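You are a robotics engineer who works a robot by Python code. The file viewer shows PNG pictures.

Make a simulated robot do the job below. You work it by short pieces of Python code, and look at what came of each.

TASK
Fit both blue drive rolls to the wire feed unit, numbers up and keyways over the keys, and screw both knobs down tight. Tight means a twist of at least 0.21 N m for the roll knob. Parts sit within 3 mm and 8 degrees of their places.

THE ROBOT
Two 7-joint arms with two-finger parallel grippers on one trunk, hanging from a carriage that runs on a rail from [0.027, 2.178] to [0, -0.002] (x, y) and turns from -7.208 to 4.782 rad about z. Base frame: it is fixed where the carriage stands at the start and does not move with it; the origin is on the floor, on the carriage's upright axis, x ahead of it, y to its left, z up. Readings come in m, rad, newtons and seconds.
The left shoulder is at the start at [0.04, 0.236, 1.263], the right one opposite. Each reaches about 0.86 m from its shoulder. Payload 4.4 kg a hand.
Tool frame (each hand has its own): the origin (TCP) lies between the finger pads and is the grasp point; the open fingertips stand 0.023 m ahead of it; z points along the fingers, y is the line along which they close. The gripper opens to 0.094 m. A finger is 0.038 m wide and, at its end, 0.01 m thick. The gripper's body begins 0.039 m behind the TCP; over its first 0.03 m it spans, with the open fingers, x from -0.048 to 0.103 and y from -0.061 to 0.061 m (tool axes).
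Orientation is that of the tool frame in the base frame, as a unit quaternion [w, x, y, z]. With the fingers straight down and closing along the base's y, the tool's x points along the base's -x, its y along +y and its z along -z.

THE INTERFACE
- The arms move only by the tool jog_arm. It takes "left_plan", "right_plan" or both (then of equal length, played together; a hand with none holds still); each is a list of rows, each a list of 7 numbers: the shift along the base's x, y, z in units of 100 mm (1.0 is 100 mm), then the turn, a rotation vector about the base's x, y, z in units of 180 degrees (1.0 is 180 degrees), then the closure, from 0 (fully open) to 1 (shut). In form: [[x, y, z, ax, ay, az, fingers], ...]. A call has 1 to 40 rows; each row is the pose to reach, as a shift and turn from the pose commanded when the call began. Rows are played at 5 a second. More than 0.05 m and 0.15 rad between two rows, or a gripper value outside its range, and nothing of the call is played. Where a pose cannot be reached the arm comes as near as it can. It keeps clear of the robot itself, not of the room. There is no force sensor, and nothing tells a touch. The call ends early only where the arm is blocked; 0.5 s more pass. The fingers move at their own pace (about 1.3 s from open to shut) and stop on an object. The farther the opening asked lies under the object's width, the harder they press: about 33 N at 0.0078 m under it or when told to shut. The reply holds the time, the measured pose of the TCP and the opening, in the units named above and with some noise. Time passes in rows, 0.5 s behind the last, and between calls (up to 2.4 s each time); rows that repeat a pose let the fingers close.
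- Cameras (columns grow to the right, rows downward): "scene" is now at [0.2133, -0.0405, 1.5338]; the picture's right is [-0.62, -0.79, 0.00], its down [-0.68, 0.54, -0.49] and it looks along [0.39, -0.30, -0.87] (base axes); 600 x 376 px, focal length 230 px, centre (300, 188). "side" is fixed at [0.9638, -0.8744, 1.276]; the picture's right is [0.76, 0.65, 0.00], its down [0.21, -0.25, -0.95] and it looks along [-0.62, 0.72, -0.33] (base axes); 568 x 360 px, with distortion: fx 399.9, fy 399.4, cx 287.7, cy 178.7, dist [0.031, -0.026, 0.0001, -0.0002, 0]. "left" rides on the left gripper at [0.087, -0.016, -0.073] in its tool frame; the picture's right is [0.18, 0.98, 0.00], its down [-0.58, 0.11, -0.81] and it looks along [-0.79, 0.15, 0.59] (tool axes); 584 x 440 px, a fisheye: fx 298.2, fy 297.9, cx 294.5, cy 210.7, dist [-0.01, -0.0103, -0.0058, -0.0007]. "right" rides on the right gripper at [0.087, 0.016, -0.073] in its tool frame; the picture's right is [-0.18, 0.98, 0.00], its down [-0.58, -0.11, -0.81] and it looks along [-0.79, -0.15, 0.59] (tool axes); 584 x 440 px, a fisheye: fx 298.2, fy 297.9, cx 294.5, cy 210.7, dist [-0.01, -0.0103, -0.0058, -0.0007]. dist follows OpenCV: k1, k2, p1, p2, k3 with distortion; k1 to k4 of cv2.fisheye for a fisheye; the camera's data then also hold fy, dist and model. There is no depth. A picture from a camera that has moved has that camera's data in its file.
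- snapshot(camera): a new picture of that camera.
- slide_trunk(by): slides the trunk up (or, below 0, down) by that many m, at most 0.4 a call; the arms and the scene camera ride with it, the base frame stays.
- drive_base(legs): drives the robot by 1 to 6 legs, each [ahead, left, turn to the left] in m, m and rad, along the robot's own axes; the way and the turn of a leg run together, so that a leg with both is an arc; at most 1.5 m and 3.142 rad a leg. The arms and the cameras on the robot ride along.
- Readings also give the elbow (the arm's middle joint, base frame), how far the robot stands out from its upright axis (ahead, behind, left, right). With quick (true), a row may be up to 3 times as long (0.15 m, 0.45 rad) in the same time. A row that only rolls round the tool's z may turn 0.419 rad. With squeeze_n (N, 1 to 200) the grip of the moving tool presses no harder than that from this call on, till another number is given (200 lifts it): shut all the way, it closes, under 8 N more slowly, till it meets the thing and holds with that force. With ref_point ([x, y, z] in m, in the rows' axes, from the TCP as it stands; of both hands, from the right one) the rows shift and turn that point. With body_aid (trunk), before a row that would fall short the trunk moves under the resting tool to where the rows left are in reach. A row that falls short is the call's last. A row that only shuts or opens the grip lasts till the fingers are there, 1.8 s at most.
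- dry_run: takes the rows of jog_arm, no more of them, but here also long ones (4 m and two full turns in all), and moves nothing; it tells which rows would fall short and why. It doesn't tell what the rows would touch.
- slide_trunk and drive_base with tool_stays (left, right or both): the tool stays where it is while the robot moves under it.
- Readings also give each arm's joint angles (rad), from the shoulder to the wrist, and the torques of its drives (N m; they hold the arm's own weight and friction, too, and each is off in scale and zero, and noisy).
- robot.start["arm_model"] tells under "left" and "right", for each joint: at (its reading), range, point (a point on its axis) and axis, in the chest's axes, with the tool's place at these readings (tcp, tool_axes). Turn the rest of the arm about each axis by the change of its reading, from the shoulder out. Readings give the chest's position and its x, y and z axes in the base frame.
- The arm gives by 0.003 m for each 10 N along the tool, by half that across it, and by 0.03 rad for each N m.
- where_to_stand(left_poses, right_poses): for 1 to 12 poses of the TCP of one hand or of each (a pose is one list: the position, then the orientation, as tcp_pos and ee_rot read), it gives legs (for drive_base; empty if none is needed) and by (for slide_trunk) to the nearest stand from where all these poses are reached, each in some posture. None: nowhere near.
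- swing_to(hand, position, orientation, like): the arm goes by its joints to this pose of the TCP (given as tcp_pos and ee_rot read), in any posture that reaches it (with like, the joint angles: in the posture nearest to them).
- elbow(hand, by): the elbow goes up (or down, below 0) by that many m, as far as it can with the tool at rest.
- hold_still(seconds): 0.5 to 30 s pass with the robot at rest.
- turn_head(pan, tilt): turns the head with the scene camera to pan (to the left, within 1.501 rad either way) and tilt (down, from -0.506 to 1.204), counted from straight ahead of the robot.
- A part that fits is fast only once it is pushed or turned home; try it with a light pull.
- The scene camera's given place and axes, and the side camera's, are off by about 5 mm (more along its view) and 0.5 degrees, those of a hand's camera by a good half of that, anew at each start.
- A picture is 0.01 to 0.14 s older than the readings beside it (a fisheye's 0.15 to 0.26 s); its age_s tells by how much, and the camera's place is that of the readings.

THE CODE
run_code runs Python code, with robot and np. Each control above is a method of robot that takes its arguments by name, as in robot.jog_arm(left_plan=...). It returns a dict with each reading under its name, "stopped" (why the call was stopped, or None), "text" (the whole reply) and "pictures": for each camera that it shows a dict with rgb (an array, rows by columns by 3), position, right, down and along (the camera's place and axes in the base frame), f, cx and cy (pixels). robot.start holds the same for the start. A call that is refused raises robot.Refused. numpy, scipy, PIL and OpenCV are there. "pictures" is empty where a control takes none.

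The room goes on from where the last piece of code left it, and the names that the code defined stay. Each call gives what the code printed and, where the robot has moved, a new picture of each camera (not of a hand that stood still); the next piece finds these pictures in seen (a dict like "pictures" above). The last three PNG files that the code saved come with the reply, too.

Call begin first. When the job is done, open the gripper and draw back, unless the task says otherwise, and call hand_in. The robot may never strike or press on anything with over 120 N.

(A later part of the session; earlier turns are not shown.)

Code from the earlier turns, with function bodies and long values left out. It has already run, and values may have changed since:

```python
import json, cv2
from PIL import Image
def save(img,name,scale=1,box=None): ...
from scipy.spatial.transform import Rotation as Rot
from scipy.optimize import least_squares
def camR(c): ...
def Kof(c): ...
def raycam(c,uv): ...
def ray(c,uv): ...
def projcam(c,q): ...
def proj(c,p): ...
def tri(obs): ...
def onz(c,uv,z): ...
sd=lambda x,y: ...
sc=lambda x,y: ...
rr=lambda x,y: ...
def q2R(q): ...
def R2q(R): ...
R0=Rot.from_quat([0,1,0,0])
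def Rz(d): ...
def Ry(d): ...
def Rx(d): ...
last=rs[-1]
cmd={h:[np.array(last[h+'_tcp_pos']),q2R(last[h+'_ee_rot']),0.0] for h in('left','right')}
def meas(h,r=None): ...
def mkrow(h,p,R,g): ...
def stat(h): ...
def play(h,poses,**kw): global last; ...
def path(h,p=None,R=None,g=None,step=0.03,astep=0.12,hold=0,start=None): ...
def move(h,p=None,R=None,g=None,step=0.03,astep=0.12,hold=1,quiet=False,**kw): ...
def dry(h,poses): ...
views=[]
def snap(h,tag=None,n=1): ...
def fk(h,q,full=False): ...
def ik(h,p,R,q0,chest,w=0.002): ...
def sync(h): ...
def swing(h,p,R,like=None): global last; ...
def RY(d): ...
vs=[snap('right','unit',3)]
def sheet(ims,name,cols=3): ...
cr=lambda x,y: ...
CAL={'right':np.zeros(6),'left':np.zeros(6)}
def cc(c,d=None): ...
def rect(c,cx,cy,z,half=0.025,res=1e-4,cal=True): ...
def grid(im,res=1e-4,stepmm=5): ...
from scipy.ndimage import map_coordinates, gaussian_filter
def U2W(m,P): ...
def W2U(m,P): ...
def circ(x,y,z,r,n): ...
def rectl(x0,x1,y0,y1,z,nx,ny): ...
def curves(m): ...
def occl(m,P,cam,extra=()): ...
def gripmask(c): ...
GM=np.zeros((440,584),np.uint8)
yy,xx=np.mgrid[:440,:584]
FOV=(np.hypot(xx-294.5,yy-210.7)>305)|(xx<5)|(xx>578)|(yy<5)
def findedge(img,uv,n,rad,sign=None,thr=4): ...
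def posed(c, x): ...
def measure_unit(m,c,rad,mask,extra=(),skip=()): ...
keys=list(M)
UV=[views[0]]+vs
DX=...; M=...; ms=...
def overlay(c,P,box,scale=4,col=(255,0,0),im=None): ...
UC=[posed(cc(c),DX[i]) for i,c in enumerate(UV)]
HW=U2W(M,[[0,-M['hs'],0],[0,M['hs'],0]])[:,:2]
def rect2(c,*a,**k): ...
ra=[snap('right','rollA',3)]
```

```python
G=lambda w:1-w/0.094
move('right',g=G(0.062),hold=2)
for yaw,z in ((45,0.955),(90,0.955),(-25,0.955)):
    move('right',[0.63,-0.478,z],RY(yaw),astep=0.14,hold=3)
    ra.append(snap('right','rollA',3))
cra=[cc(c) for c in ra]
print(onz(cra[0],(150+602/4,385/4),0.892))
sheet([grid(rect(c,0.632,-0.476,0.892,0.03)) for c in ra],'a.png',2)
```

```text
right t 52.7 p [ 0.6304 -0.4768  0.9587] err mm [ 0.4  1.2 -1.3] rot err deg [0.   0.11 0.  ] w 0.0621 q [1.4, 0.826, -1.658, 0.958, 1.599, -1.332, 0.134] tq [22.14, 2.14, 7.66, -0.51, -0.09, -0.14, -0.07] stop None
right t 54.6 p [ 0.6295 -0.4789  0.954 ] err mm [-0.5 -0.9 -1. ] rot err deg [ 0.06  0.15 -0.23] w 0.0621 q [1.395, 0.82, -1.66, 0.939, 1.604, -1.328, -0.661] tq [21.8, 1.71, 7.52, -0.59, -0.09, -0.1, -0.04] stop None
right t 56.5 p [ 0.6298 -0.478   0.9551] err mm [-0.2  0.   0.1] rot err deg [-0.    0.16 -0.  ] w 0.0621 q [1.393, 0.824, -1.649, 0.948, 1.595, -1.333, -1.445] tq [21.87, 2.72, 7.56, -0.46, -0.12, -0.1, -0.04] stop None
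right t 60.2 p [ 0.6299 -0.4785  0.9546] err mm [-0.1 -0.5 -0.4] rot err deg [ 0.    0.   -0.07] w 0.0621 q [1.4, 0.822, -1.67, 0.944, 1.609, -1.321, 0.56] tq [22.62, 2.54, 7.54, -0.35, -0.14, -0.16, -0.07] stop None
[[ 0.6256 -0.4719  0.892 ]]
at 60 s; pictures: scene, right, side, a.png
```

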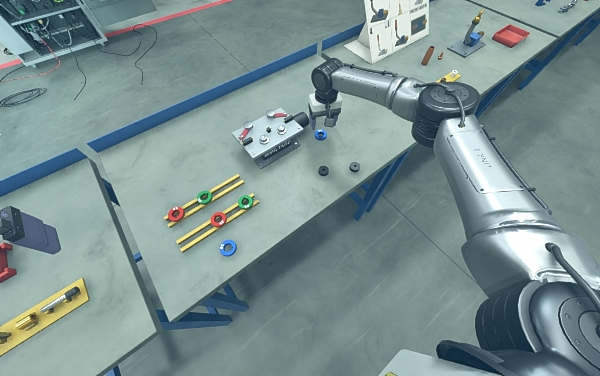

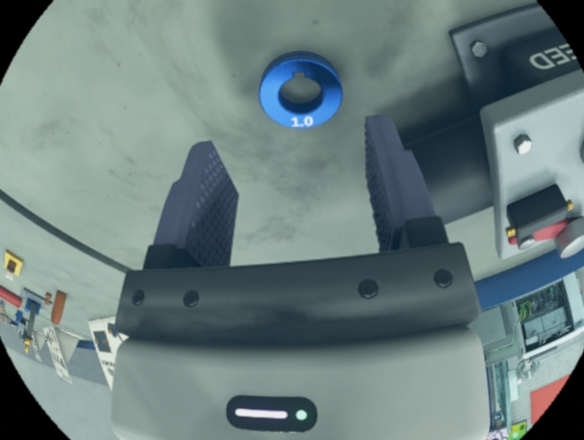

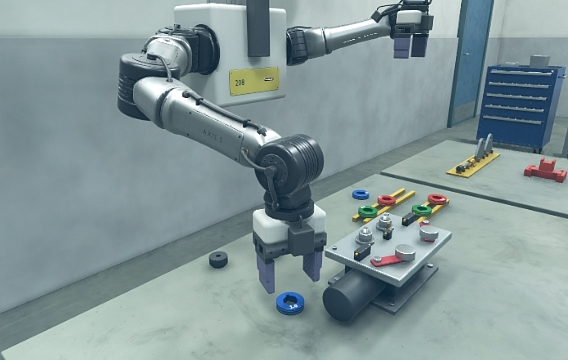

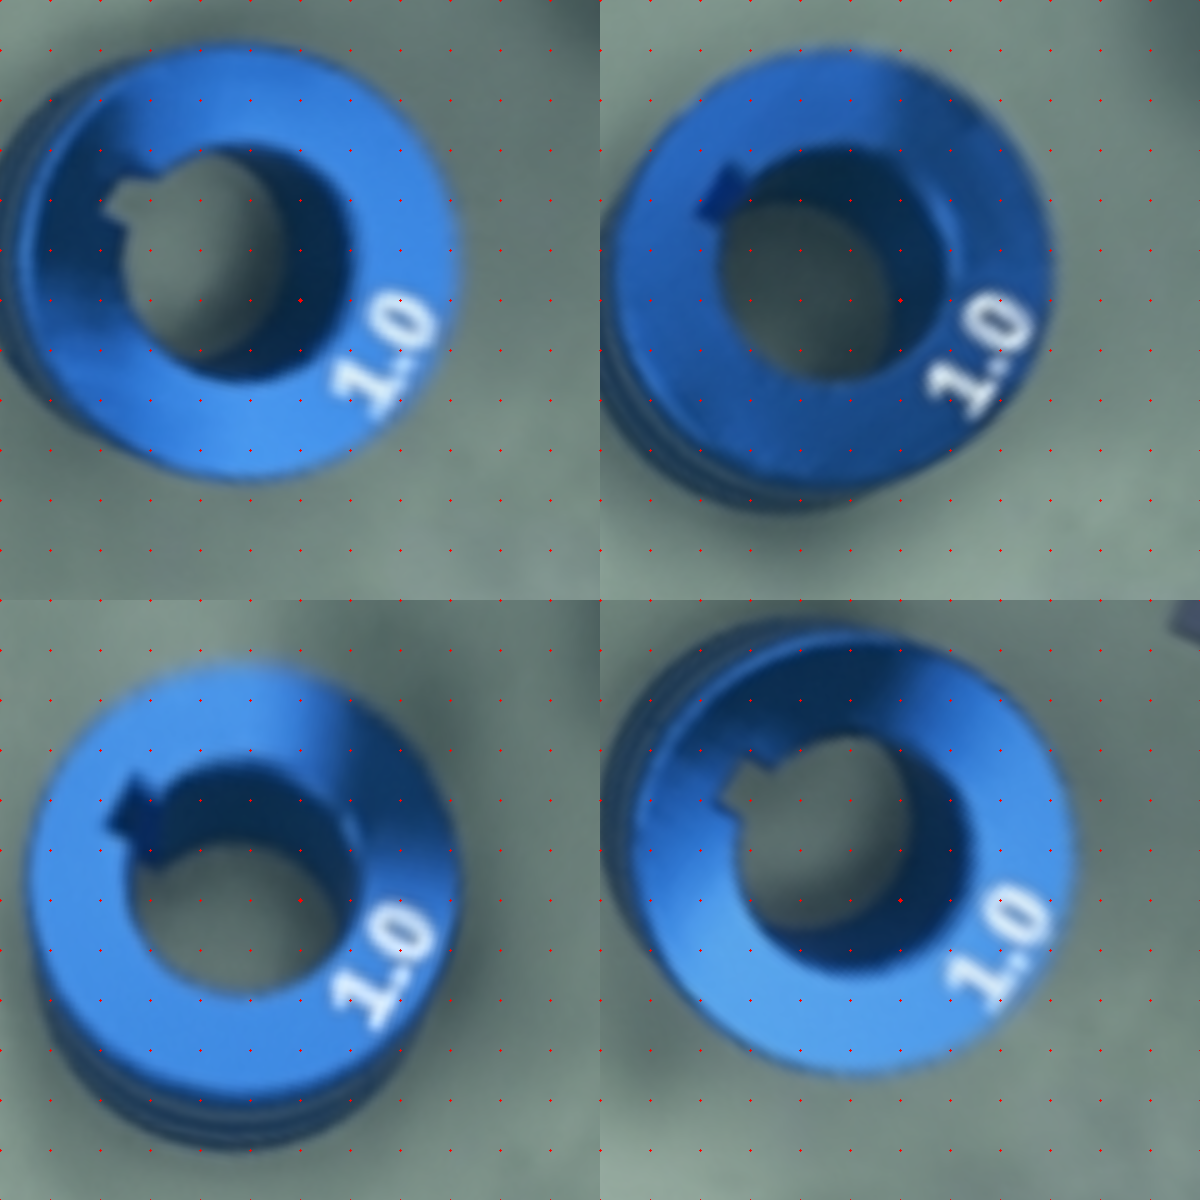

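```python
RD=dict(Ro=0.022,Ri=0.0118,t=0.012,kw=0.003,kr=0.0146)
def ringcurves(d):
    o=[('ot',circ(0,0,0,d['Ro'],90)),('ob',circ(0,0,-d['t'],d['Ro'],90)),('it',circ(0,0,0,d['Ri'],60)),('ib',circ(0,0,-d['t'],d['Ri'],60))]
    if d.get('kw'):
        s=np.linspace(0.35,0.7,3); x=d['Ri']*.97+(d['kr']-d['Ri']*.97)*s
        o+=[('k',(np.c_[x,-d['kw']*np.ones(3),np.zeros(3)],np.tile([1.,0,0],(3,1)))),('k',(np.c_[x,d['kw']*np.ones(3),np.zeros(3)],np.tile([-1.,0,0],(3,1)))),
        ('k',(np.c_[np.full(4,d['kr']),d['kw']*np.linspace(-.5,.5,4),np.zeros(4)],np.tile([0,1.,0],(4,1))))]
    return np.vstack([x[1][0] for x in o]),np.vstack([x[1][1] for x in o]),np.concatenate([[x[0]]*len(x[1][0]) for x in o])
def ringR(x): return (Rot.from_rotvec([x[3],x[4],0])*Rot.from_rotvec([0,0,x[5]])).as_matrix()
def ringW(x,P): return P@ringR(x).T+x[:3]
def measure_ring(d,x,c,rad,maskfn=None,thr=4):
    P,T,nm=ringcurves(d); cam=(c['position']-x[:3])@ringR(x)
    uv=proj(c,ringW(x,P)); t=proj(c,ringW(x,P+T*1e-4))-uv; t/=np.linalg.norm(t,axis=1,keepdims=True); n=np.c_[t[:,1],-t[:,0]]
    dv=cam-P; facing=(dv[:,:2]*P[:,:2]).sum(1)/np.linalg.norm(dv[:,:2],axis=1)/np.linalg.norm(P[:,:2],axis=1)
    ang=np.abs(np.arctan2(P[:,1],P[:,0]))
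    top=P+dv*(d['t']/dv[:,2:3])
    vis=((nm=='ot')&(facing<-0.1))|((nm=='ob')&(facing>0.1))|(nm=='it')|(nm=='k')|((nm=='ib')&(np.hypot(top[:,0],top[:,1])<d['Ri']-0.001))
    if d.get('kw'): vis&=~(((nm=='it')|(nm=='ib'))&(ang<0.38))
    if maskfn: vis&=maskfn(P,nm,ringW(x,P),uv)
    idx=np.where(vis)[0]; e,ok,st=findedge(c['img'],uv[idx],n[idx],rad,thr=thr)
    return idx[ok],e[ok],n[idx][ok],np.clip(st[ok]/15,0.3,1)
def rob(r,s=0.4): return r/np.sqrt(np.sqrt(1+(r/s)**2))
def fit_ring(cs,x0,d,freedims=False,tilt=1e-4,zsig=0.01,rads=(5,3,2,1.5),maskfn=None,camsig=0.0006,thr=4):
    x=np.array(x0,float); d=dict(d); ks=[k for k in d if d[k]] if freedims else []; D=np.zeros((len(cs),6)); xi=x.copy()
    for rad in rads:
        ms=[measure_ring(d,x,posed(c,D[i]),rad,maskfn,thr) for i,c in enumerate(cs)]
        d0=np.array([d[k] for k in ks])
        def f(y):
            dd={**d,**dict(zip(ks,y[6:6+len(ks)]))}; W=ringW(y[:6],ringcurves(dd)[0]); DD=y[6+len(ks):].reshape(-1,3)
            return np.r_[np.concatenate([rob(((proj(posed(c,np.r_[DD[i],0,0,0]),W[ms[i][0]])-ms[i][1])*ms[i][2]).sum(1)*ms[i][3]) for i,c in enumerate(cs)]),
                (y[3:5]-xi[3:5])/tilt,(y[2]-xi[2])/zsig,(y[5]-xi[5])/1.0,DD.ravel()/(camsig if len(cs)>1 else 1e-6),(y[6:6+len(ks)]-d0)/0.002]
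        s=least_squares(f,np.r_[x,d0,D[:,:3].ravel()],x_scale=1e-3,max_nfev=15)
        x=s.x[:6]; d.update(zip(ks,s.x[6:6+len(ks)])); D[:,:3]=s.x[6+len(ks):].reshape(-1,3)
    return x,d,D,ms,np.std(s.fun)
x,d,D,ms,e=fit_ring(cra,[0.6262,-0.4722,0.892,0,0,np.radians(152)],RD,True)
print(x,np.degrees(x[5]),{k:round(v*1e3,2) for k,v in d.items()},D[:,:3]*1e3,e)
sheet([overlay(posed(c,D[i]),ringW(x,ringcurves(d)[0])[ms[i][0]],(245,35,355,145),5) for i,c in enumerate(cra)],'a.png',2)
xA=x.copy()
```

```text
[ 0.6269 -0.4721  0.8904 -0.      0.      2.5835] 148.0242076831467 {'Ro': np.float64(21.86), 'Ri': np.float64(12.02), 't': np.float64(11.85), 'kw': np.float64(3.16), 'kr': np.float64(14.73)} [[-0.1239  0.259   0.0279]
 [ 0.6453 -0.318   0.0696]
 [ 0.4071  0.3541  0.4867]
 [-0.9282 -0.2955 -0.5783]] 0.30720261558259127
at 60 s; pictures: a.png
```

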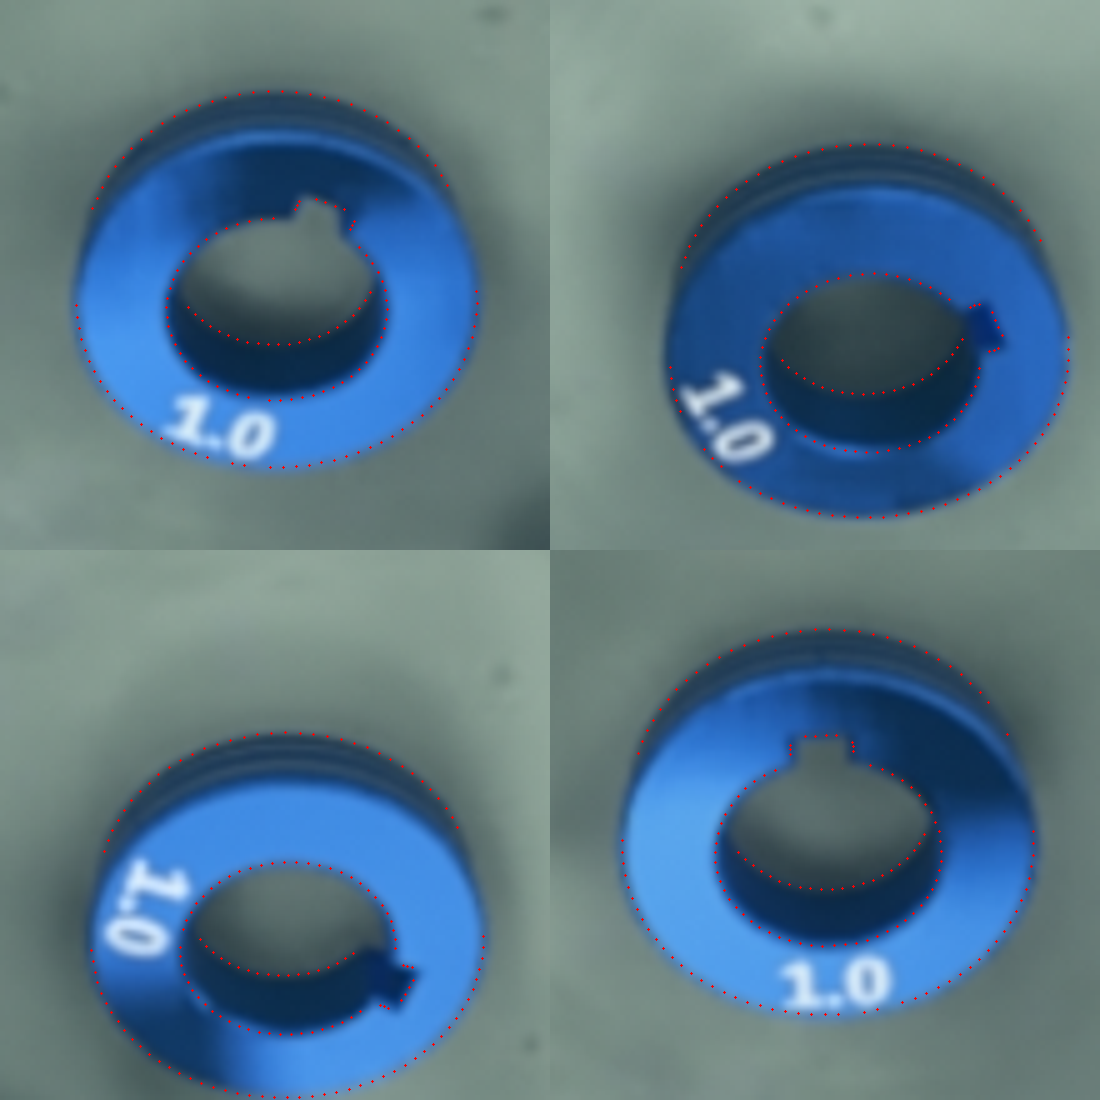

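```python
RD=d
def settle(h,p,R=None,tol=0.0004,n=4,gain=0.8,axes=(1,1,1)):
    p=np.array(p,float)
    for i in range(n):
        pm,Rm=meas(h); e=(p-pm)*axes
        if np.linalg.norm(e)<tol: break
        play(h,[(cmd[h][0]+gain*e,cmd[h][1] if R is None else R,cmd[h][2])]*2)
    print('settled',i,'err mm',((meas(h)[0]-p)*1e3).round(2),'cmd-p',((cmd[h][0]-p)*1e3).round(2))
yawA=148.0-109.5
RgA=RY(yawA); pA=np.r_[xA[:2],0]+RgA.apply([0.007,0,0])
move('right',pA+[0,0,0.955],RgA,astep=0.14)
move('right',pA+[0,0,0.925],step=0.01,hold=2)
settle('right',pA+[0,0,0.925])
c=snap('right','rollA',3)
x,_,_,ms,e=fit_ring([cc(c)],xA,RD,zsig=0.002); print(x,np.degrees(x[5]),e)
def intool(c,p): return c['tR'].inv().apply(np.asarray(p)-c['tp'])
print(intool(c,x[:3])*1e3)
```

```text
right t 62.5 p [ 0.6219 -0.4747  0.9543] err mm [ 0.46  1.79 -0.7 ] rot err deg [0.11 0.04 0.04] w 0.0621 q [1.389, 0.85, -1.663, 1.002, 1.593, -1.312, -0.518] tq [22.14, 2.84, 7.77, -0.41, -0.21, -0.02, -0.04] stop None
right t 63.5 p [ 0.6202 -0.4767  0.9237] err mm [-1.24 -0.21 -1.3 ] rot err deg [0.   0.   0.04] w 0.0621 q [1.333, 0.827, -1.655, 0.958, 1.588, -1.267, -0.536] tq [22.09, 3.54, 7.42, -0.23, -0.18, -0.07, -0.03] stop None
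settled 3 err mm [-0.44  0.89 -0.6 ] cmd-p [0.62 0.84 0.24]
[ 0.6269 -0.4721  0.8904 -0.      0.      2.5835] 148.0242076831467 0.0
[-6.7061 -1.0164 34.009 ]
at 66 s; pictures: scene, right, side
```

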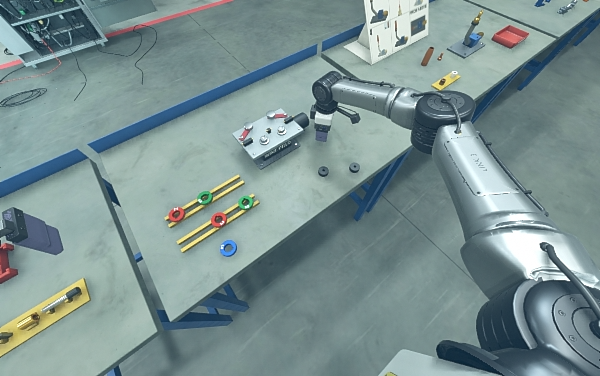

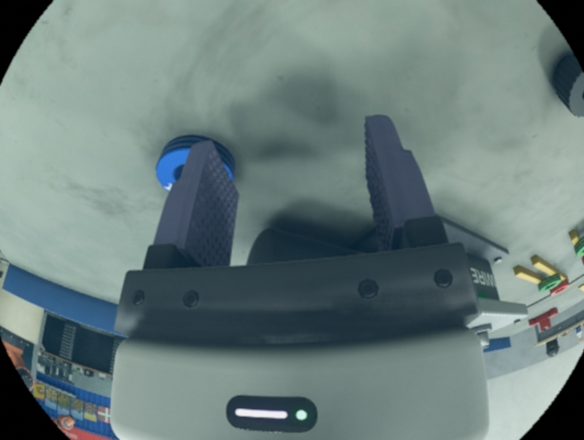

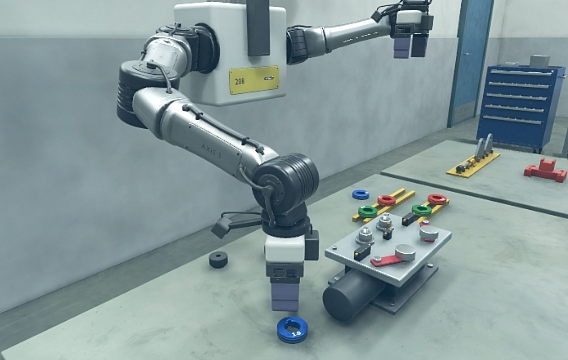

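```python
sc_=seen['side']; p,R=meas('right')
tips=np.array([p+R.apply([sx*0.019,sy,0.023]) for sx in(-1,1) for sy in (-0.041,-0.031,0.031,0.041)])
im=overlay(sc_,np.vstack([tips,ringW(xA,ringcurves(RD)[0][:90:3])]),(230,230,370,360),6)
Image.fromarray(im).save('a.png')
print(last['text'])
g=onz(cc(c),(195,165),0.8904)[0]; print(g, onz(sc_,(292.5,326),0.8904))
move('right',pA+[0,0,0.965],step=0.01,hold=2)
c=snap('right','rollA',3); save(c['rgb'],'b.png',2)
```

```text
clock: 65.8
left_tcp_pos: [0.4789, 0.2022, 1.2501]
left_ee_rot: [0.0, 0.0, 1.0, 0.001]
left_width: 0.0943
left_joint angles: [1.852, 0.773, -1.477, 1.864, 1.854, -1.787, 1.133]
left_joint torques: [17.9, -2.77, 6.98, -0.85, 0.3, -0.08, -0.01]
left_elbow: [0.3178, 0.4764, 1.3327]
right_tcp_pos: [0.621, -0.4756, 0.9244]
right_ee_rot: [0.001, -0.33, 0.944, 0.001]
right_width: 0.0621
right_joint angles: [1.333, 0.824, -1.651, 0.955, 1.585, -1.271, -0.538]
right_joint torques: [22.16, 3.1, 7.42, -0.33, -0.18, -0.14, -0.03]
right_elbow: [0.3078, -0.4875, 1.1829]
right joints allow a turn about the tool's z of: [3.491, -2.443]
trunk travel left (down, up): [-0.384, 0.386]
robot x, y, heading: [0.0042, 0.0014, 0.004]
stands out: [0.673, 0.094, 0.544, 0.557]
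chest position: [-0.0006, 0.0015, 1.2507]
chest axes: [[1.0, 0.0, 0.0], [0.0, 1.0, 0.0], [0.0, 0.0, 1.0]]
head pan, tilt: [-0.667, 1.058]
[ 0.6608 -0.5155  0.8904] [[ 0.6595 -0.5114  0.8904]]
right t 67.1 p [ 0.6216 -0.477   0.9665] err mm [ 0.16 -0.51  1.5 ] rot err deg [ 0.15 -0.07  0.04] w 0.0621 q [1.395, 0.864, -1.63, 1.023, 1.573, -1.344, -0.51] tq [21.02, 1.9, 8.1, -0.62, -0.04, -0.15, -0.13] stop None
at 67 s; pictures: scene, right, side, a.png, b.png
```

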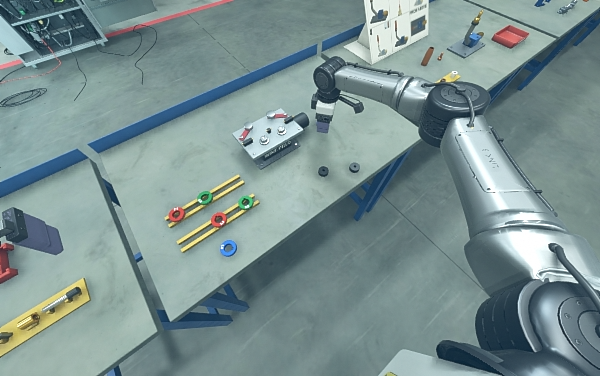

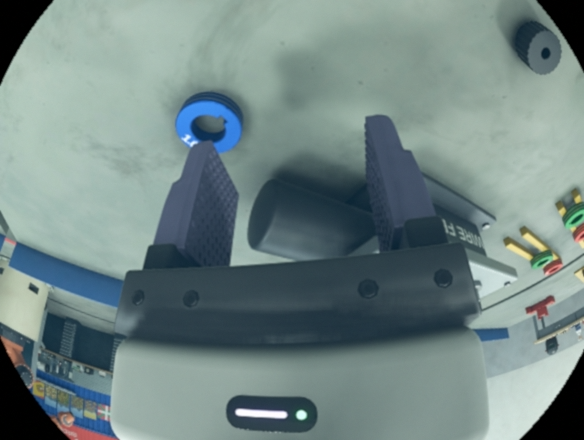

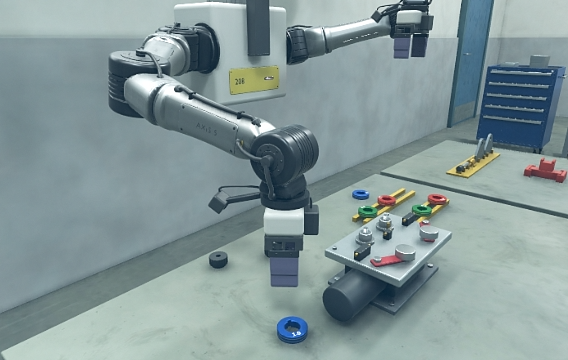

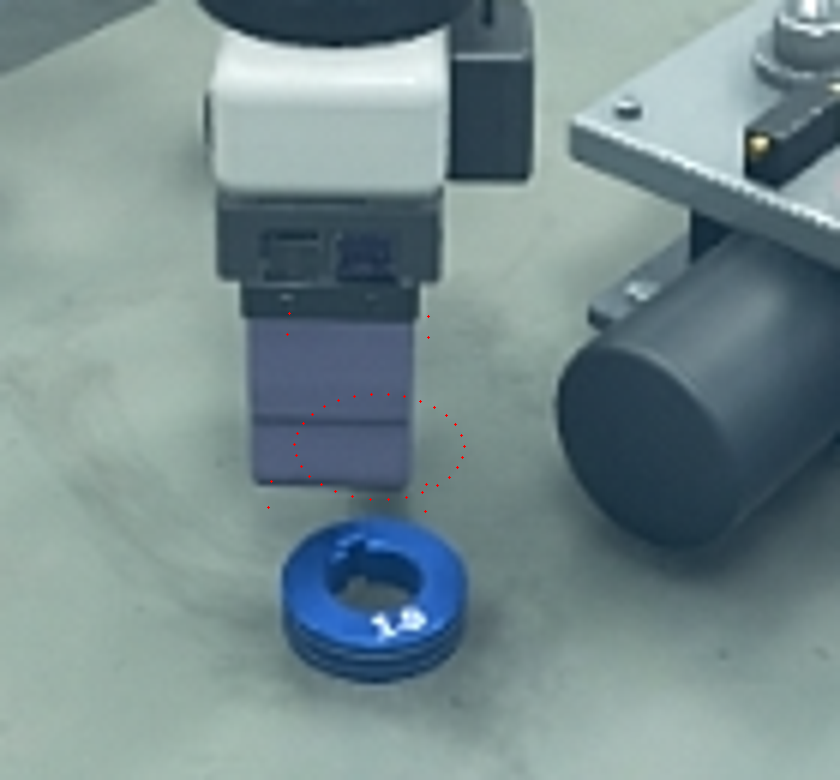

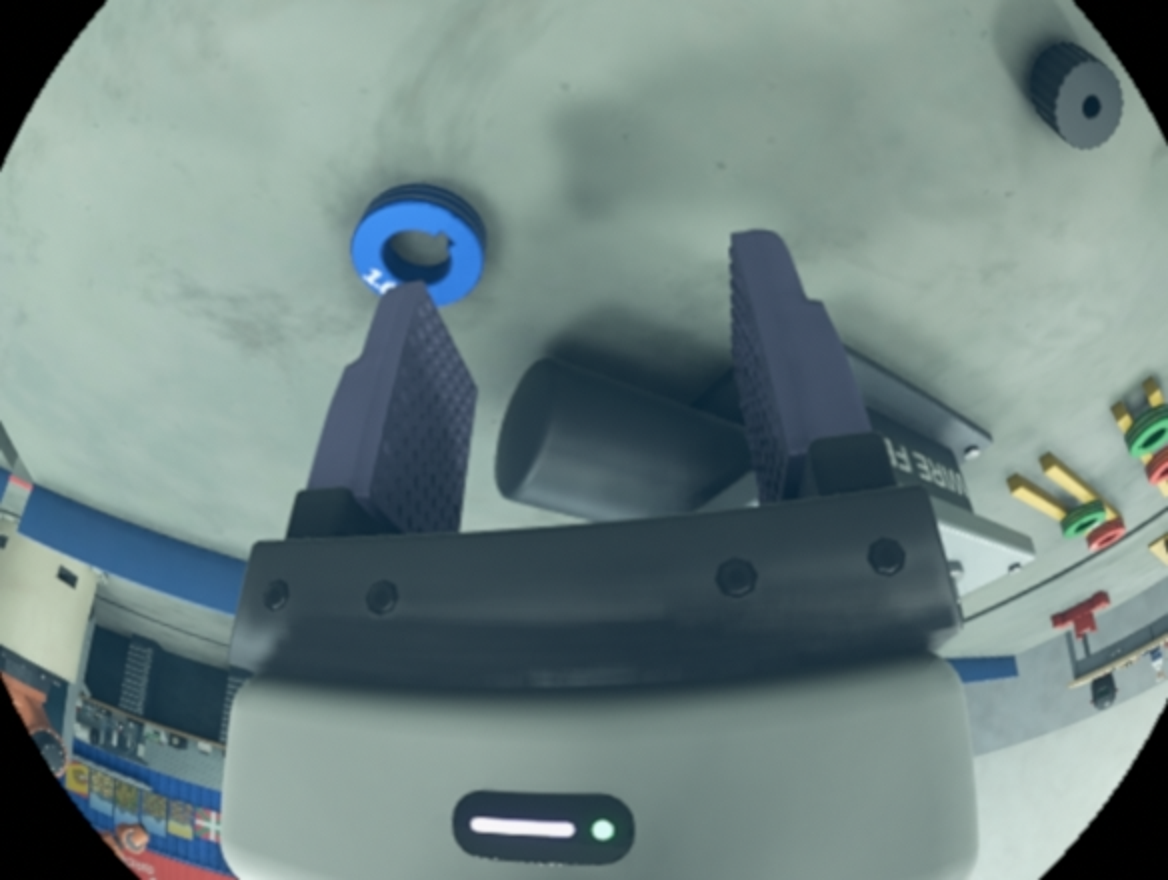

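```python
xA=np.array([0.6608,-0.5155,0.8904,0,0,np.radians(148)])
pA=np.r_[xA[:2],0]+RgA.apply([0.007,0,0])
move('right',pA+[0,0,0.96],step=0.015,hold=3)
c=snap('right','rollA',3)
x,_,_,ms,e=fit_ring([cc(c)],xA,RD,zsig=0.0005,rads=(7,4,2,1.5)); print(x,np.degrees(x[5]),e,len(ms[0][0]))
Image.fromarray(overlay(cc(c),ringW(x,ringcurves(RD)[0])[ms[0][0]],(225,20,375,170),5)).save('a.png')
xA=x.copy()
```

```text
right t 68.7 p [ 0.6551 -0.5192  0.9603] err mm [-0.22  0.66  0.3 ] rot err deg [ 0.15 -0.07  0.04] w 0.0621 q [1.37, 0.684, -1.587, 0.553, 1.611, -1.363, -0.806] tq [24.1, 3.13, 4.82, -0.31, -0.18, -0.07, -0.03] stop None
[ 0.6583 -0.5186  0.8905  0.     -0.      2.523 ] 144.5556876078836 0.3810695455271495 55
at 69 s; pictures: scene, right, side, a.png
```

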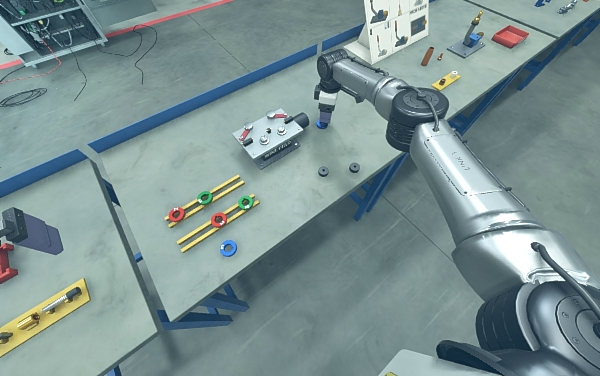

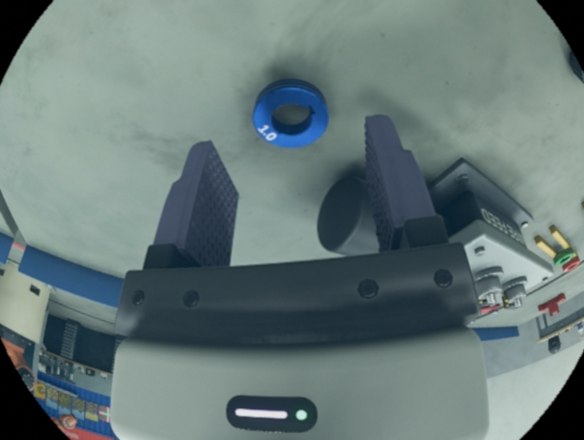

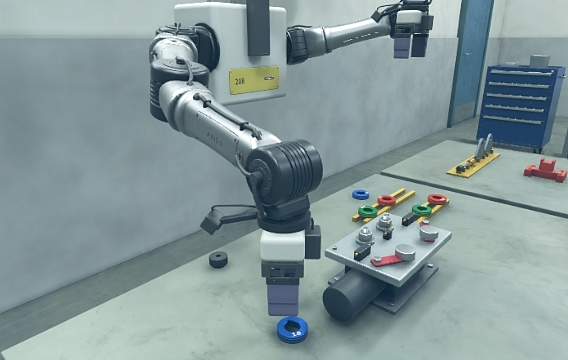

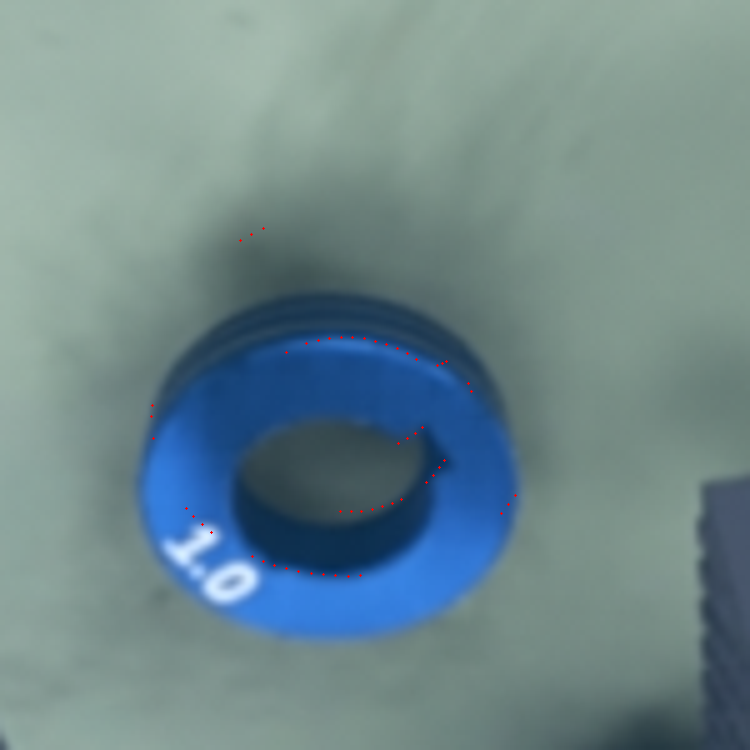

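```python
def trunk(by,stay=None):
    global last
    before={h:meas(h)[0] for h in cmd}
    last=robot.slide_trunk(by=by,**({'tool_stays':stay} if stay else {}))
    for h in cmd:
        if stay not in (h,'both'): cmd[h][0]=cmd[h][0]+[0,0,by]
        stat(h)
move('right',pA+[0,0,0.99],step=0.015)
trunk(-0.08,'both')
def init_roll(c,guess,z,half=0.05):
    res=4e-4; im=rect2(c,guess[0],guess[1],z,half,res).astype(np.float32); n=im.shape[0]
    blue=(((im[...,2]-im[...,1])>0.22*im[...,2])&((im[...,2]-im[...,0])>0.45*im[...,2])&(im[...,2]>80)).astype(np.float32)
    k=int(0.028/res); yy,xx=np.mgrid[-k:k+1,-k:k+1]*res; r=np.hypot(xx,yy)
    T=np.where((r<RD['Ro'])&(r>RD['Ri']),1.,np.where(r<0.027,-0.7,0)).astype(np.float32)
    s=cv2.filter2D(blue,-1,T,borderType=cv2.BORDER_CONSTANT); j,i=np.unravel_index(s.argmax(),s.shape)
    cx=guess[0]+(i-n/2+.5)*res; cy=guess[1]-(j-n/2+.5)*res
    im=rect2(c,cx,cy,z,0.024,2e-4).astype(float); g=(np.arange(im.shape[0])-im.shape[0]/2+.5)*2e-4; X,Y=np.meshgrid(g,-g); r=np.hypot(X,Y)
    w=np.clip(im[...,0]-140,0,None)*((r>0.0135)&(r<0.0195))
    return np.array([cx,cy,z,0,0,np.arctan2(-(w*Y).sum(),-(w*X).sum())])
move('right',pA+[0,0,0.95],step=0.015,hold=3)
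c=snap('right','rollA',3)
x0=init_roll(cc(c),xA,0.8904); print(x0,np.degrees(x0[5]))
x,_,_,ms,e=fit_ring([cc(c)],x0,RD,zsig=0.001,rads=(3,2,1.5)); print(x,np.degrees(x[5]),e,len(ms[0][0]))
Image.fromarray(overlay(cc(c),ringW(x,ringcurves(RD)[0])[ms[0][0]],(225,40,375,190),5)).save('a.png')
xA=x.copy()
```

```text
right t 69.6 p [ 0.6579 -0.5189  0.9924] err mm [2.58 0.96 2.4 ] rot err deg [ 0.04 -0.11  0.04] w 0.0621 q [1.415, 0.717, -1.578, 0.616, 1.592, -1.41, -0.775] tq [23.25, 2.08, 5.58, -0.5, -0.14, -0.17, -0.08] stop None
left t 71.5 p [0.4787 0.2024 1.2506] err mm [-1.3  2.4  0.6] rot err deg [0.11 0.   0.  ] w 0.0943 q [1.969, 0.717, -1.421, 1.731, 1.953, -1.916, 1.105] tq [17.59, -2.6, 6.29, -0.95, 0.31, 0.03, -0.02] stop None
right t 71.5 p [ 0.657  -0.5203  0.9905] err mm [ 1.68 -0.44  0.5 ] rot err deg [0.   0.   0.04] w 0.0621 q [1.571, 0.756, -1.653, 0.691, 1.634, -1.518, -0.738] tq [22.91, -0.63, 6.23, -0.86, -0.1, -0.07, -0.09] stop None
right t 72.8 p [ 0.6582 -0.5195  0.9495] err mm [ 2.88  0.36 -0.5 ] rot err deg [0.   0.   0.04] w 0.0621 q [1.497, 0.737, -1.634, 0.656, 1.627, -1.457, -0.754] tq [23.94, 1.42, 5.83, -0.37, -0.1, -0.12, -0.07] stop None
[ 0.6669 -0.516   0.8904  0.      0.      2.8283] 162.0506345403662
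[ 0.669  -0.515   0.8904 -0.     -0.      2.9141] 166.96831348709225 0.3323158272898139 156
at 73 s; pictures: scene, right, side, a.png
```

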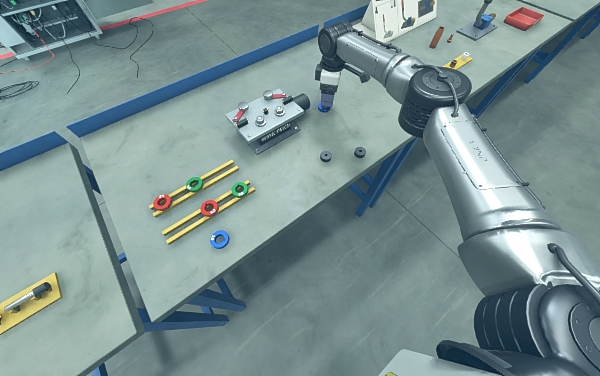

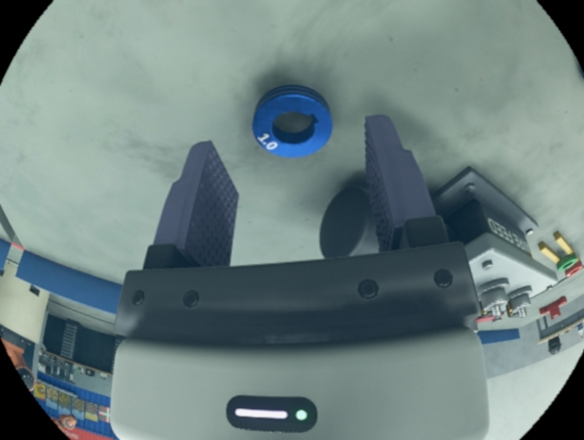

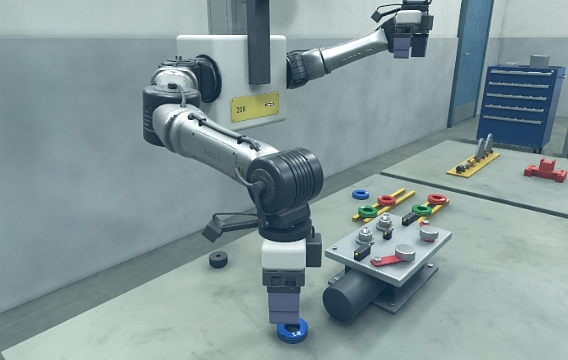

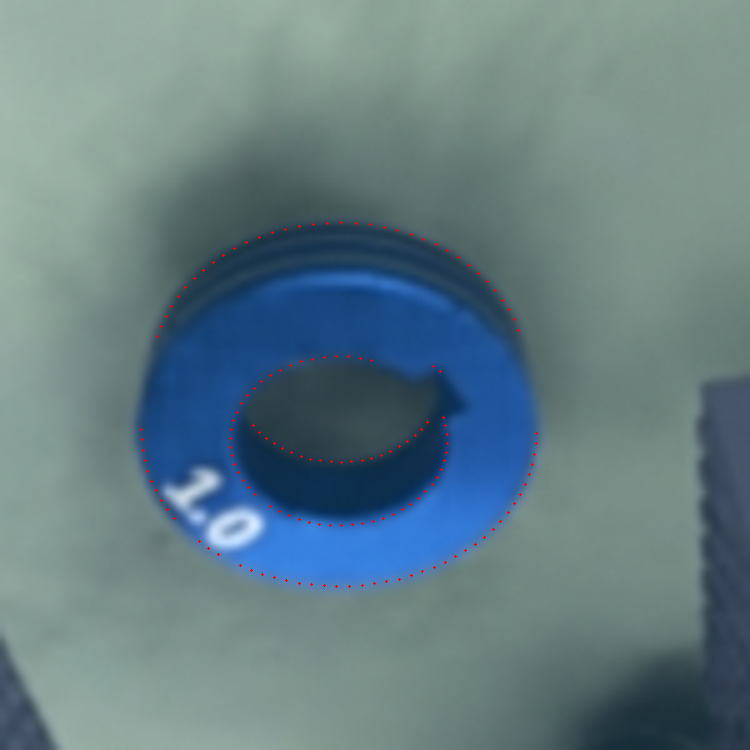

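```python
def ringrect(c,x,half=0.025,res=1e-4,z=0):
    n=int(2*half/res); g=(np.arange(n)-n/2+.5)*res; X,Y=np.meshgrid(g,-g)
    uv=proj(c,ringW(x,np.c_[X.ravel(),Y.ravel(),np.full(n*n,z)])).astype(np.float32).reshape(n,n,2)
    return cv2.remap(c['img'].astype(np.float32),uv[...,0],uv[...,1],cv2.INTER_CUBIC),X,Y
def numang(c,x):
    im,X,Y=ringrect(c,x); r=np.hypot(X,Y); a=np.arctan2(-Y,-X)
    m=(r>0.0128)&(r<0.0207)&(np.abs(a)<0.75); red=im[...,0]; bg=np.percentile(red[m],40)
    w=np.clip((red-bg)/(np.percentile(red[m],99)-bg)-0.35,0,0.5)*m
    return np.degrees((w*a).sum()/w.sum()), (w*r).sum()/w.sum()*1e3
xo=np.array([0.6269,-0.4721,0.8904,0,0,2.5835]); ims=[]
for cx_ in cra:
    xx_,_,_,ms_,e=fit_ring([cx_],xo,RD,zsig=0.001,rads=(3,2,1.5)); print(np.degrees(xx_[5]),numang(cx_,xx_),np.degrees(xx_[5])+numang(cx_,xx_)[0])
    ims.append(grid(np.clip(ringrect(cx_,xx_)[0],0,255).astype(np.uint8)))
print(np.degrees(x[5]),numang(cc(c),x),np.degrees(x[5])+numang(cc(c),x)[0])
ims.append(grid(np.clip(ringrect(cc(c),x)[0],0,255).astype(np.uint8)))
sheet(ims,'a.png')
```

```text
147.44339538102398 (np.float64(2.508759206058284), np.float64(17.60389256875805)) 149.95215458708225
147.60315594912566 (np.float64(3.4893630400805855), np.float64(17.68996748113446)) 151.09251898920624
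148.26606052324934 (np.float64(1.9443273827044103), np.float64(17.163226094882727)) 150.21038790595375
150.28421539003511 (np.float64(0.06846392074024919), np.float64(17.705744848616458)) 150.35267931077536
166.96831348709225 (np.float64(-11.635467606049342), np.float64(17.665846826229316)) 155.3328458810429
at 73 s; pictures: a.png
```

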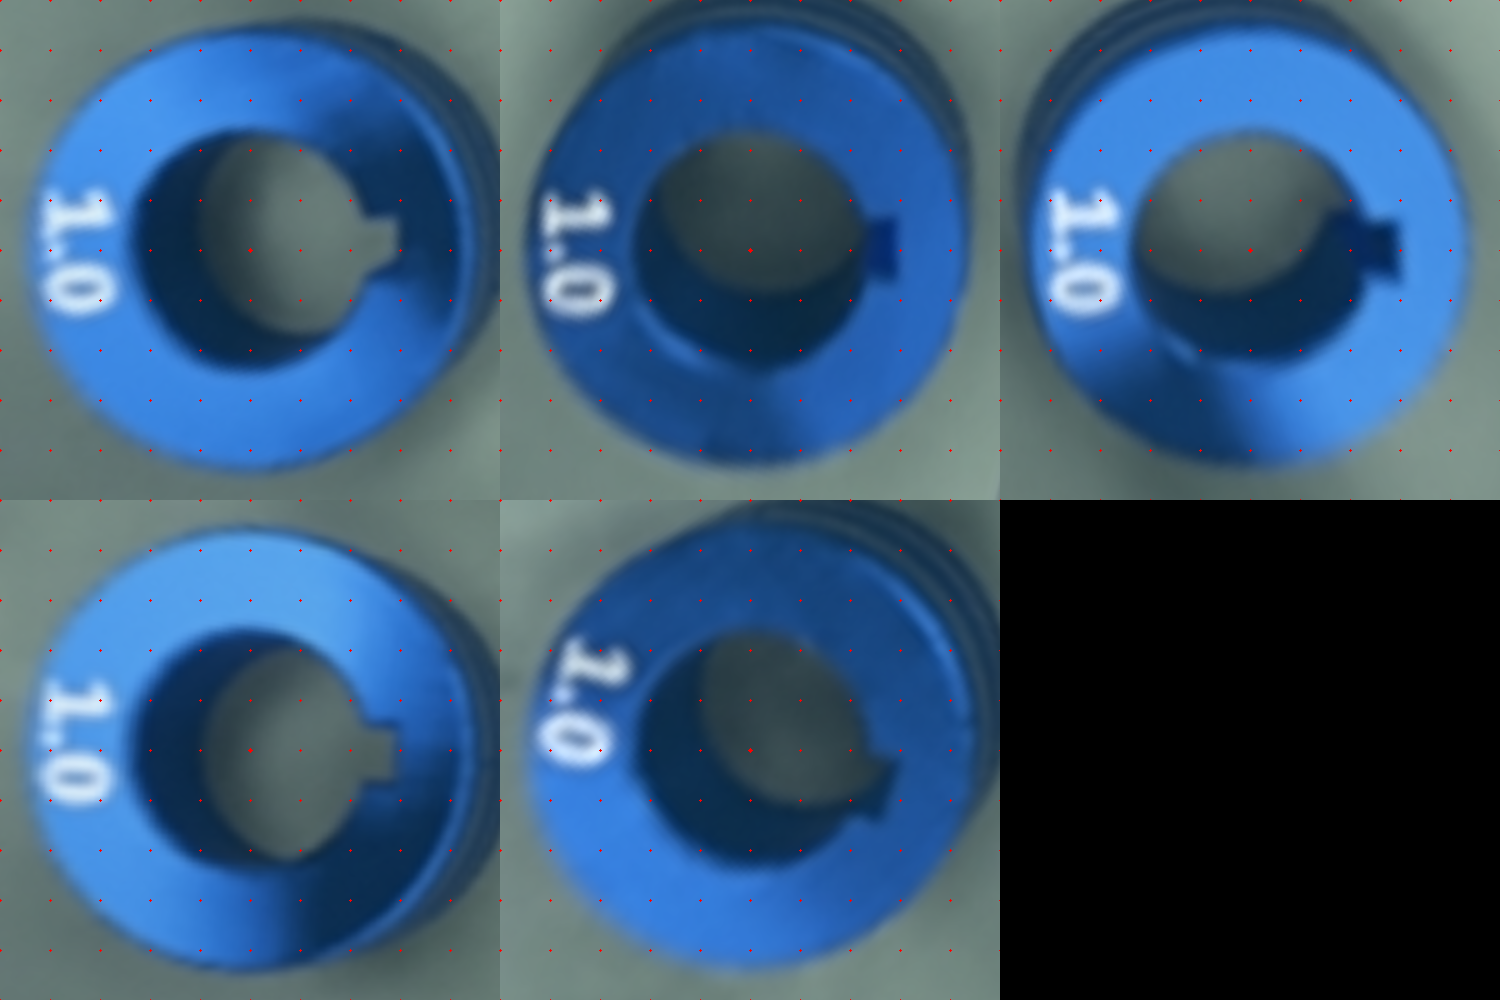

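```python
def loc_roll(c,x0,zsig=0.001,tilt=1e-4,maskfn=None,auto=True):
    x=init_roll(c,x0,x0[2]) if auto else np.array(x0)
    x,_,_,ms,e=fit_ring([c],x,RD,zsig=zsig,tilt=tilt,rads=(4,3,2),maskfn=maskfn)
    for _ in range(2): x[5]+=np.radians(numang(c,x)[0]-1.9)
    an=np.degrees(x[5])
    x,_,_,ms,e=fit_ring([c],x,RD,zsig=zsig,tilt=tilt,rads=(1.5,1.2),maskfn=maskfn)
    print('roll',x[:3],'tilt',np.degrees(x[3:5]).round(2),'key(edge) %.1f key(num) %.1f'%(np.degrees(x[5]),an),'rms %.2f n %d'%(e,len(ms[0][0])))
    return x,ms[0]
xA,_=loc_roll(cc(c),xA)
yawA=np.degrees(xA[5])-109.5; RgA=RY(yawA); pA=np.r_[xA[:2],0]+RgA.apply([0.007,0,0])
move('right',pA+[0,0,0.928],RgA,step=0.008,hold=2)
settle('right',pA+[0,0,0.928],tol=0.0008,n=2)
c=snap('right','rollA',3); x,_=loc_roll(cc(c),xA); print(intool(c,x[:3])*1e3)
```

```text
roll [ 0.6689 -0.5151  0.8907] tilt [-0. -0.] key(edge) 150.1 key(num) 153.4 rms 0.29 n 160
right t 74.0 p [ 0.6653 -0.5189  0.9289] err mm [1.75 0.77 0.9 ] rot err deg [-0.15  0.07  0.24] w 0.0621 q [1.457, 0.672, -1.62, 0.529, 1.63, -1.435, -0.857] tq [24.54, 1.73, 4.83, -0.32, -0.12, -0.11, -0.02] stop None
settled 1 err mm [-1.25 -1.23  0.2 ] cmd-p [-2.09 -0.43  0.56]
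roll [ 0.6678 -0.5168  0.892 ] tilt [ 0. -0.] key(edge) 149.6 key(num) 151.6 rms 0.28 n 163
[-6.8785 -0.4358 36.1554]
at 75 s; pictures: scene, right, side
```

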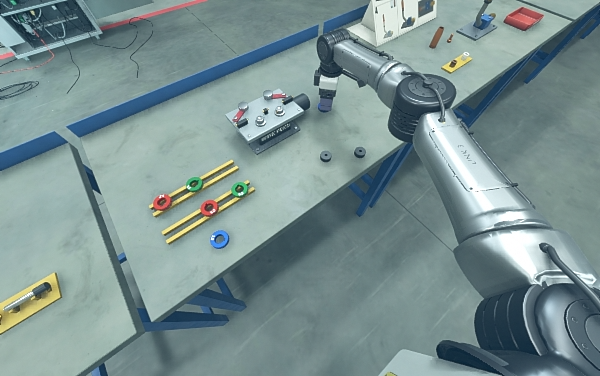

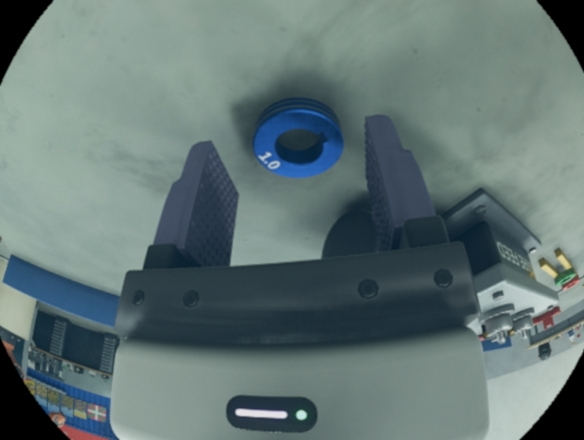

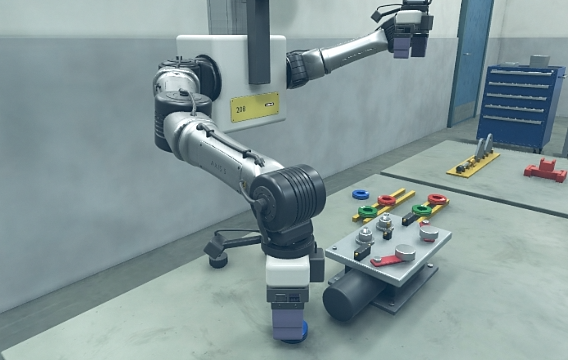

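```python
move('right',cmd['right'][0]+[0,0,-0.0225],step=0.005,hold=2)
c=snap('right','rollA',3); x,m_=loc_roll(cc(c),xA); print(intool(c,x[:3])*1e3)
def fingerpts(c):
    w=c['w']/2; o=[]
    for s in(-1,1):
        o+=[[a,s*w,0.023] for a in np.linspace(-.019,.019,12)]+[[0.019,s*w,z] for z in np.linspace(-.02,.023,12)]+[[0.019,s*(w+b),0.023] for b in np.linspace(0,.01,4)]
    return c['tp']+c['tR'].apply(o)
im=overlay(cc(c),fingerpts(c),(150,90,450,270),4)
Image.fromarray(overlay(cc(c),ringW(x,ringcurves(RD)[0])[m_[0]],(150,90,450,270),4,(255,255,0),im)).save('a.png')
```

```text
right t 76.5 p [ 0.6615 -0.5196  0.9066] err mm [0.04 0.49 0.54] rot err deg [0.   0.   0.09] w 0.0621 q [1.419, 0.667, -1.606, 0.517, 1.625, -1.403, -0.862] tq [23.95, 1.85, 4.79, -0.41, -0.14, -0.12, -0.05] stop None
roll [ 0.6696 -0.5146  0.8918] tilt [ 0. -0.] key(edge) 150.7 key(num) 151.4 rms 0.25 n 144
[-9.3949 -1.543  14.8253]
at 77 s; pictures: scene, right, side, a.png
```

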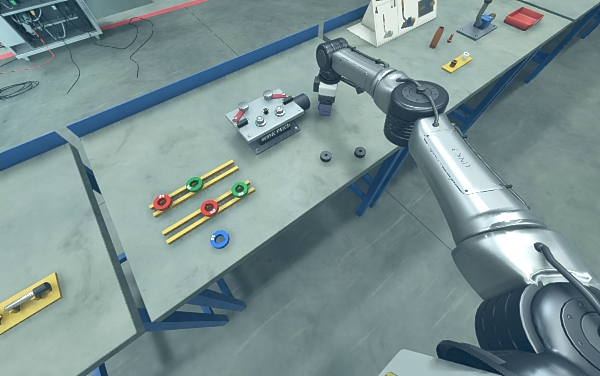

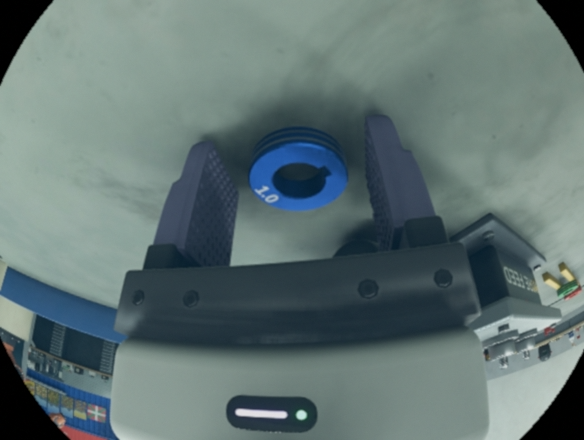

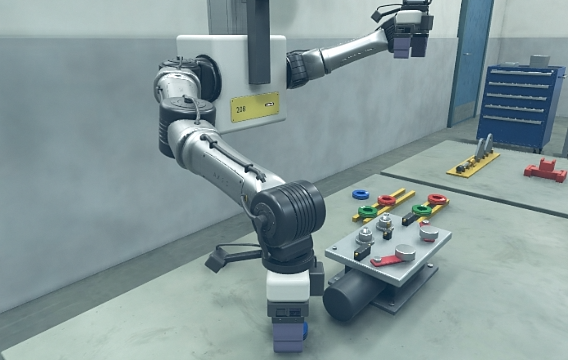

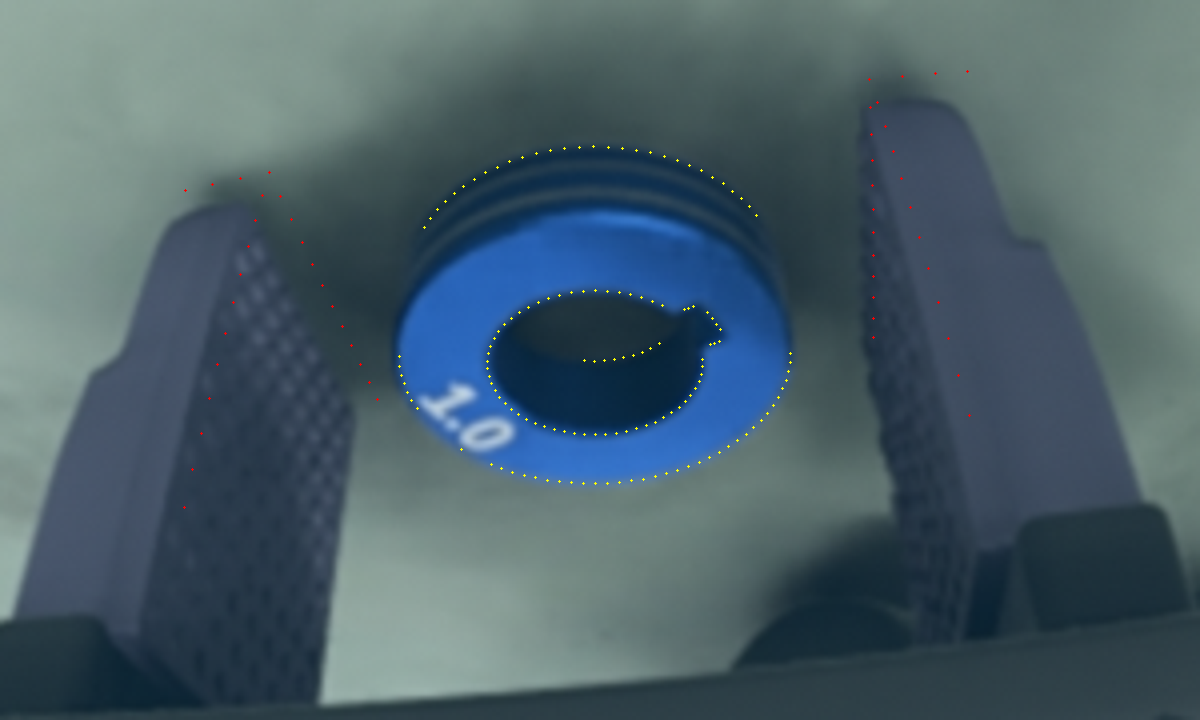

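```python
c2=cc(c); px=lambda x,y:(150+(x+.5)/4-.5,90+(y+.5)/4-.5)
w=c['w']/2
ob=[((0.019,-w,0.023),px(245,200)),((-0.019,-w,0.023),px(355,408)),((0.019,w,0.023),px(864,97)),((-0.019,w,0.023),px(880,440))]
def f(o): return np.concatenate([proj(c2,c['tp']+c['tR'].apply(np.array(a)*[1,1+o[3]*10,1]+o[:3]))[0]-b for a,b in ob])
s_=least_squares(f,np.zeros(4),x_scale=1e-3); print(s_.x*1e3,s_.fun)
im=np.clip((c['img']-20)*1.9,0,255).astype(np.uint8); cb=dict(c2); cb['rgb']=im
o=s_.x; pts=c['tR'].inv().apply(fingerpts(c)-c['tp'])*[1,1+o[3]*10,1]+o[:3]
Image.fromarray(overlay(cb,c['tp']+c['tR'].apply(pts),(150,90,450,270),4)).save('a.png')
```

```text
[  9.6376   0.4199 -16.5576 -11.1737] [ -1.7693  -0.3827   3.4598  11.3484   0.8558   1.0559  -2.2856 -11.7589]
at 77 s; pictures: a.png
```

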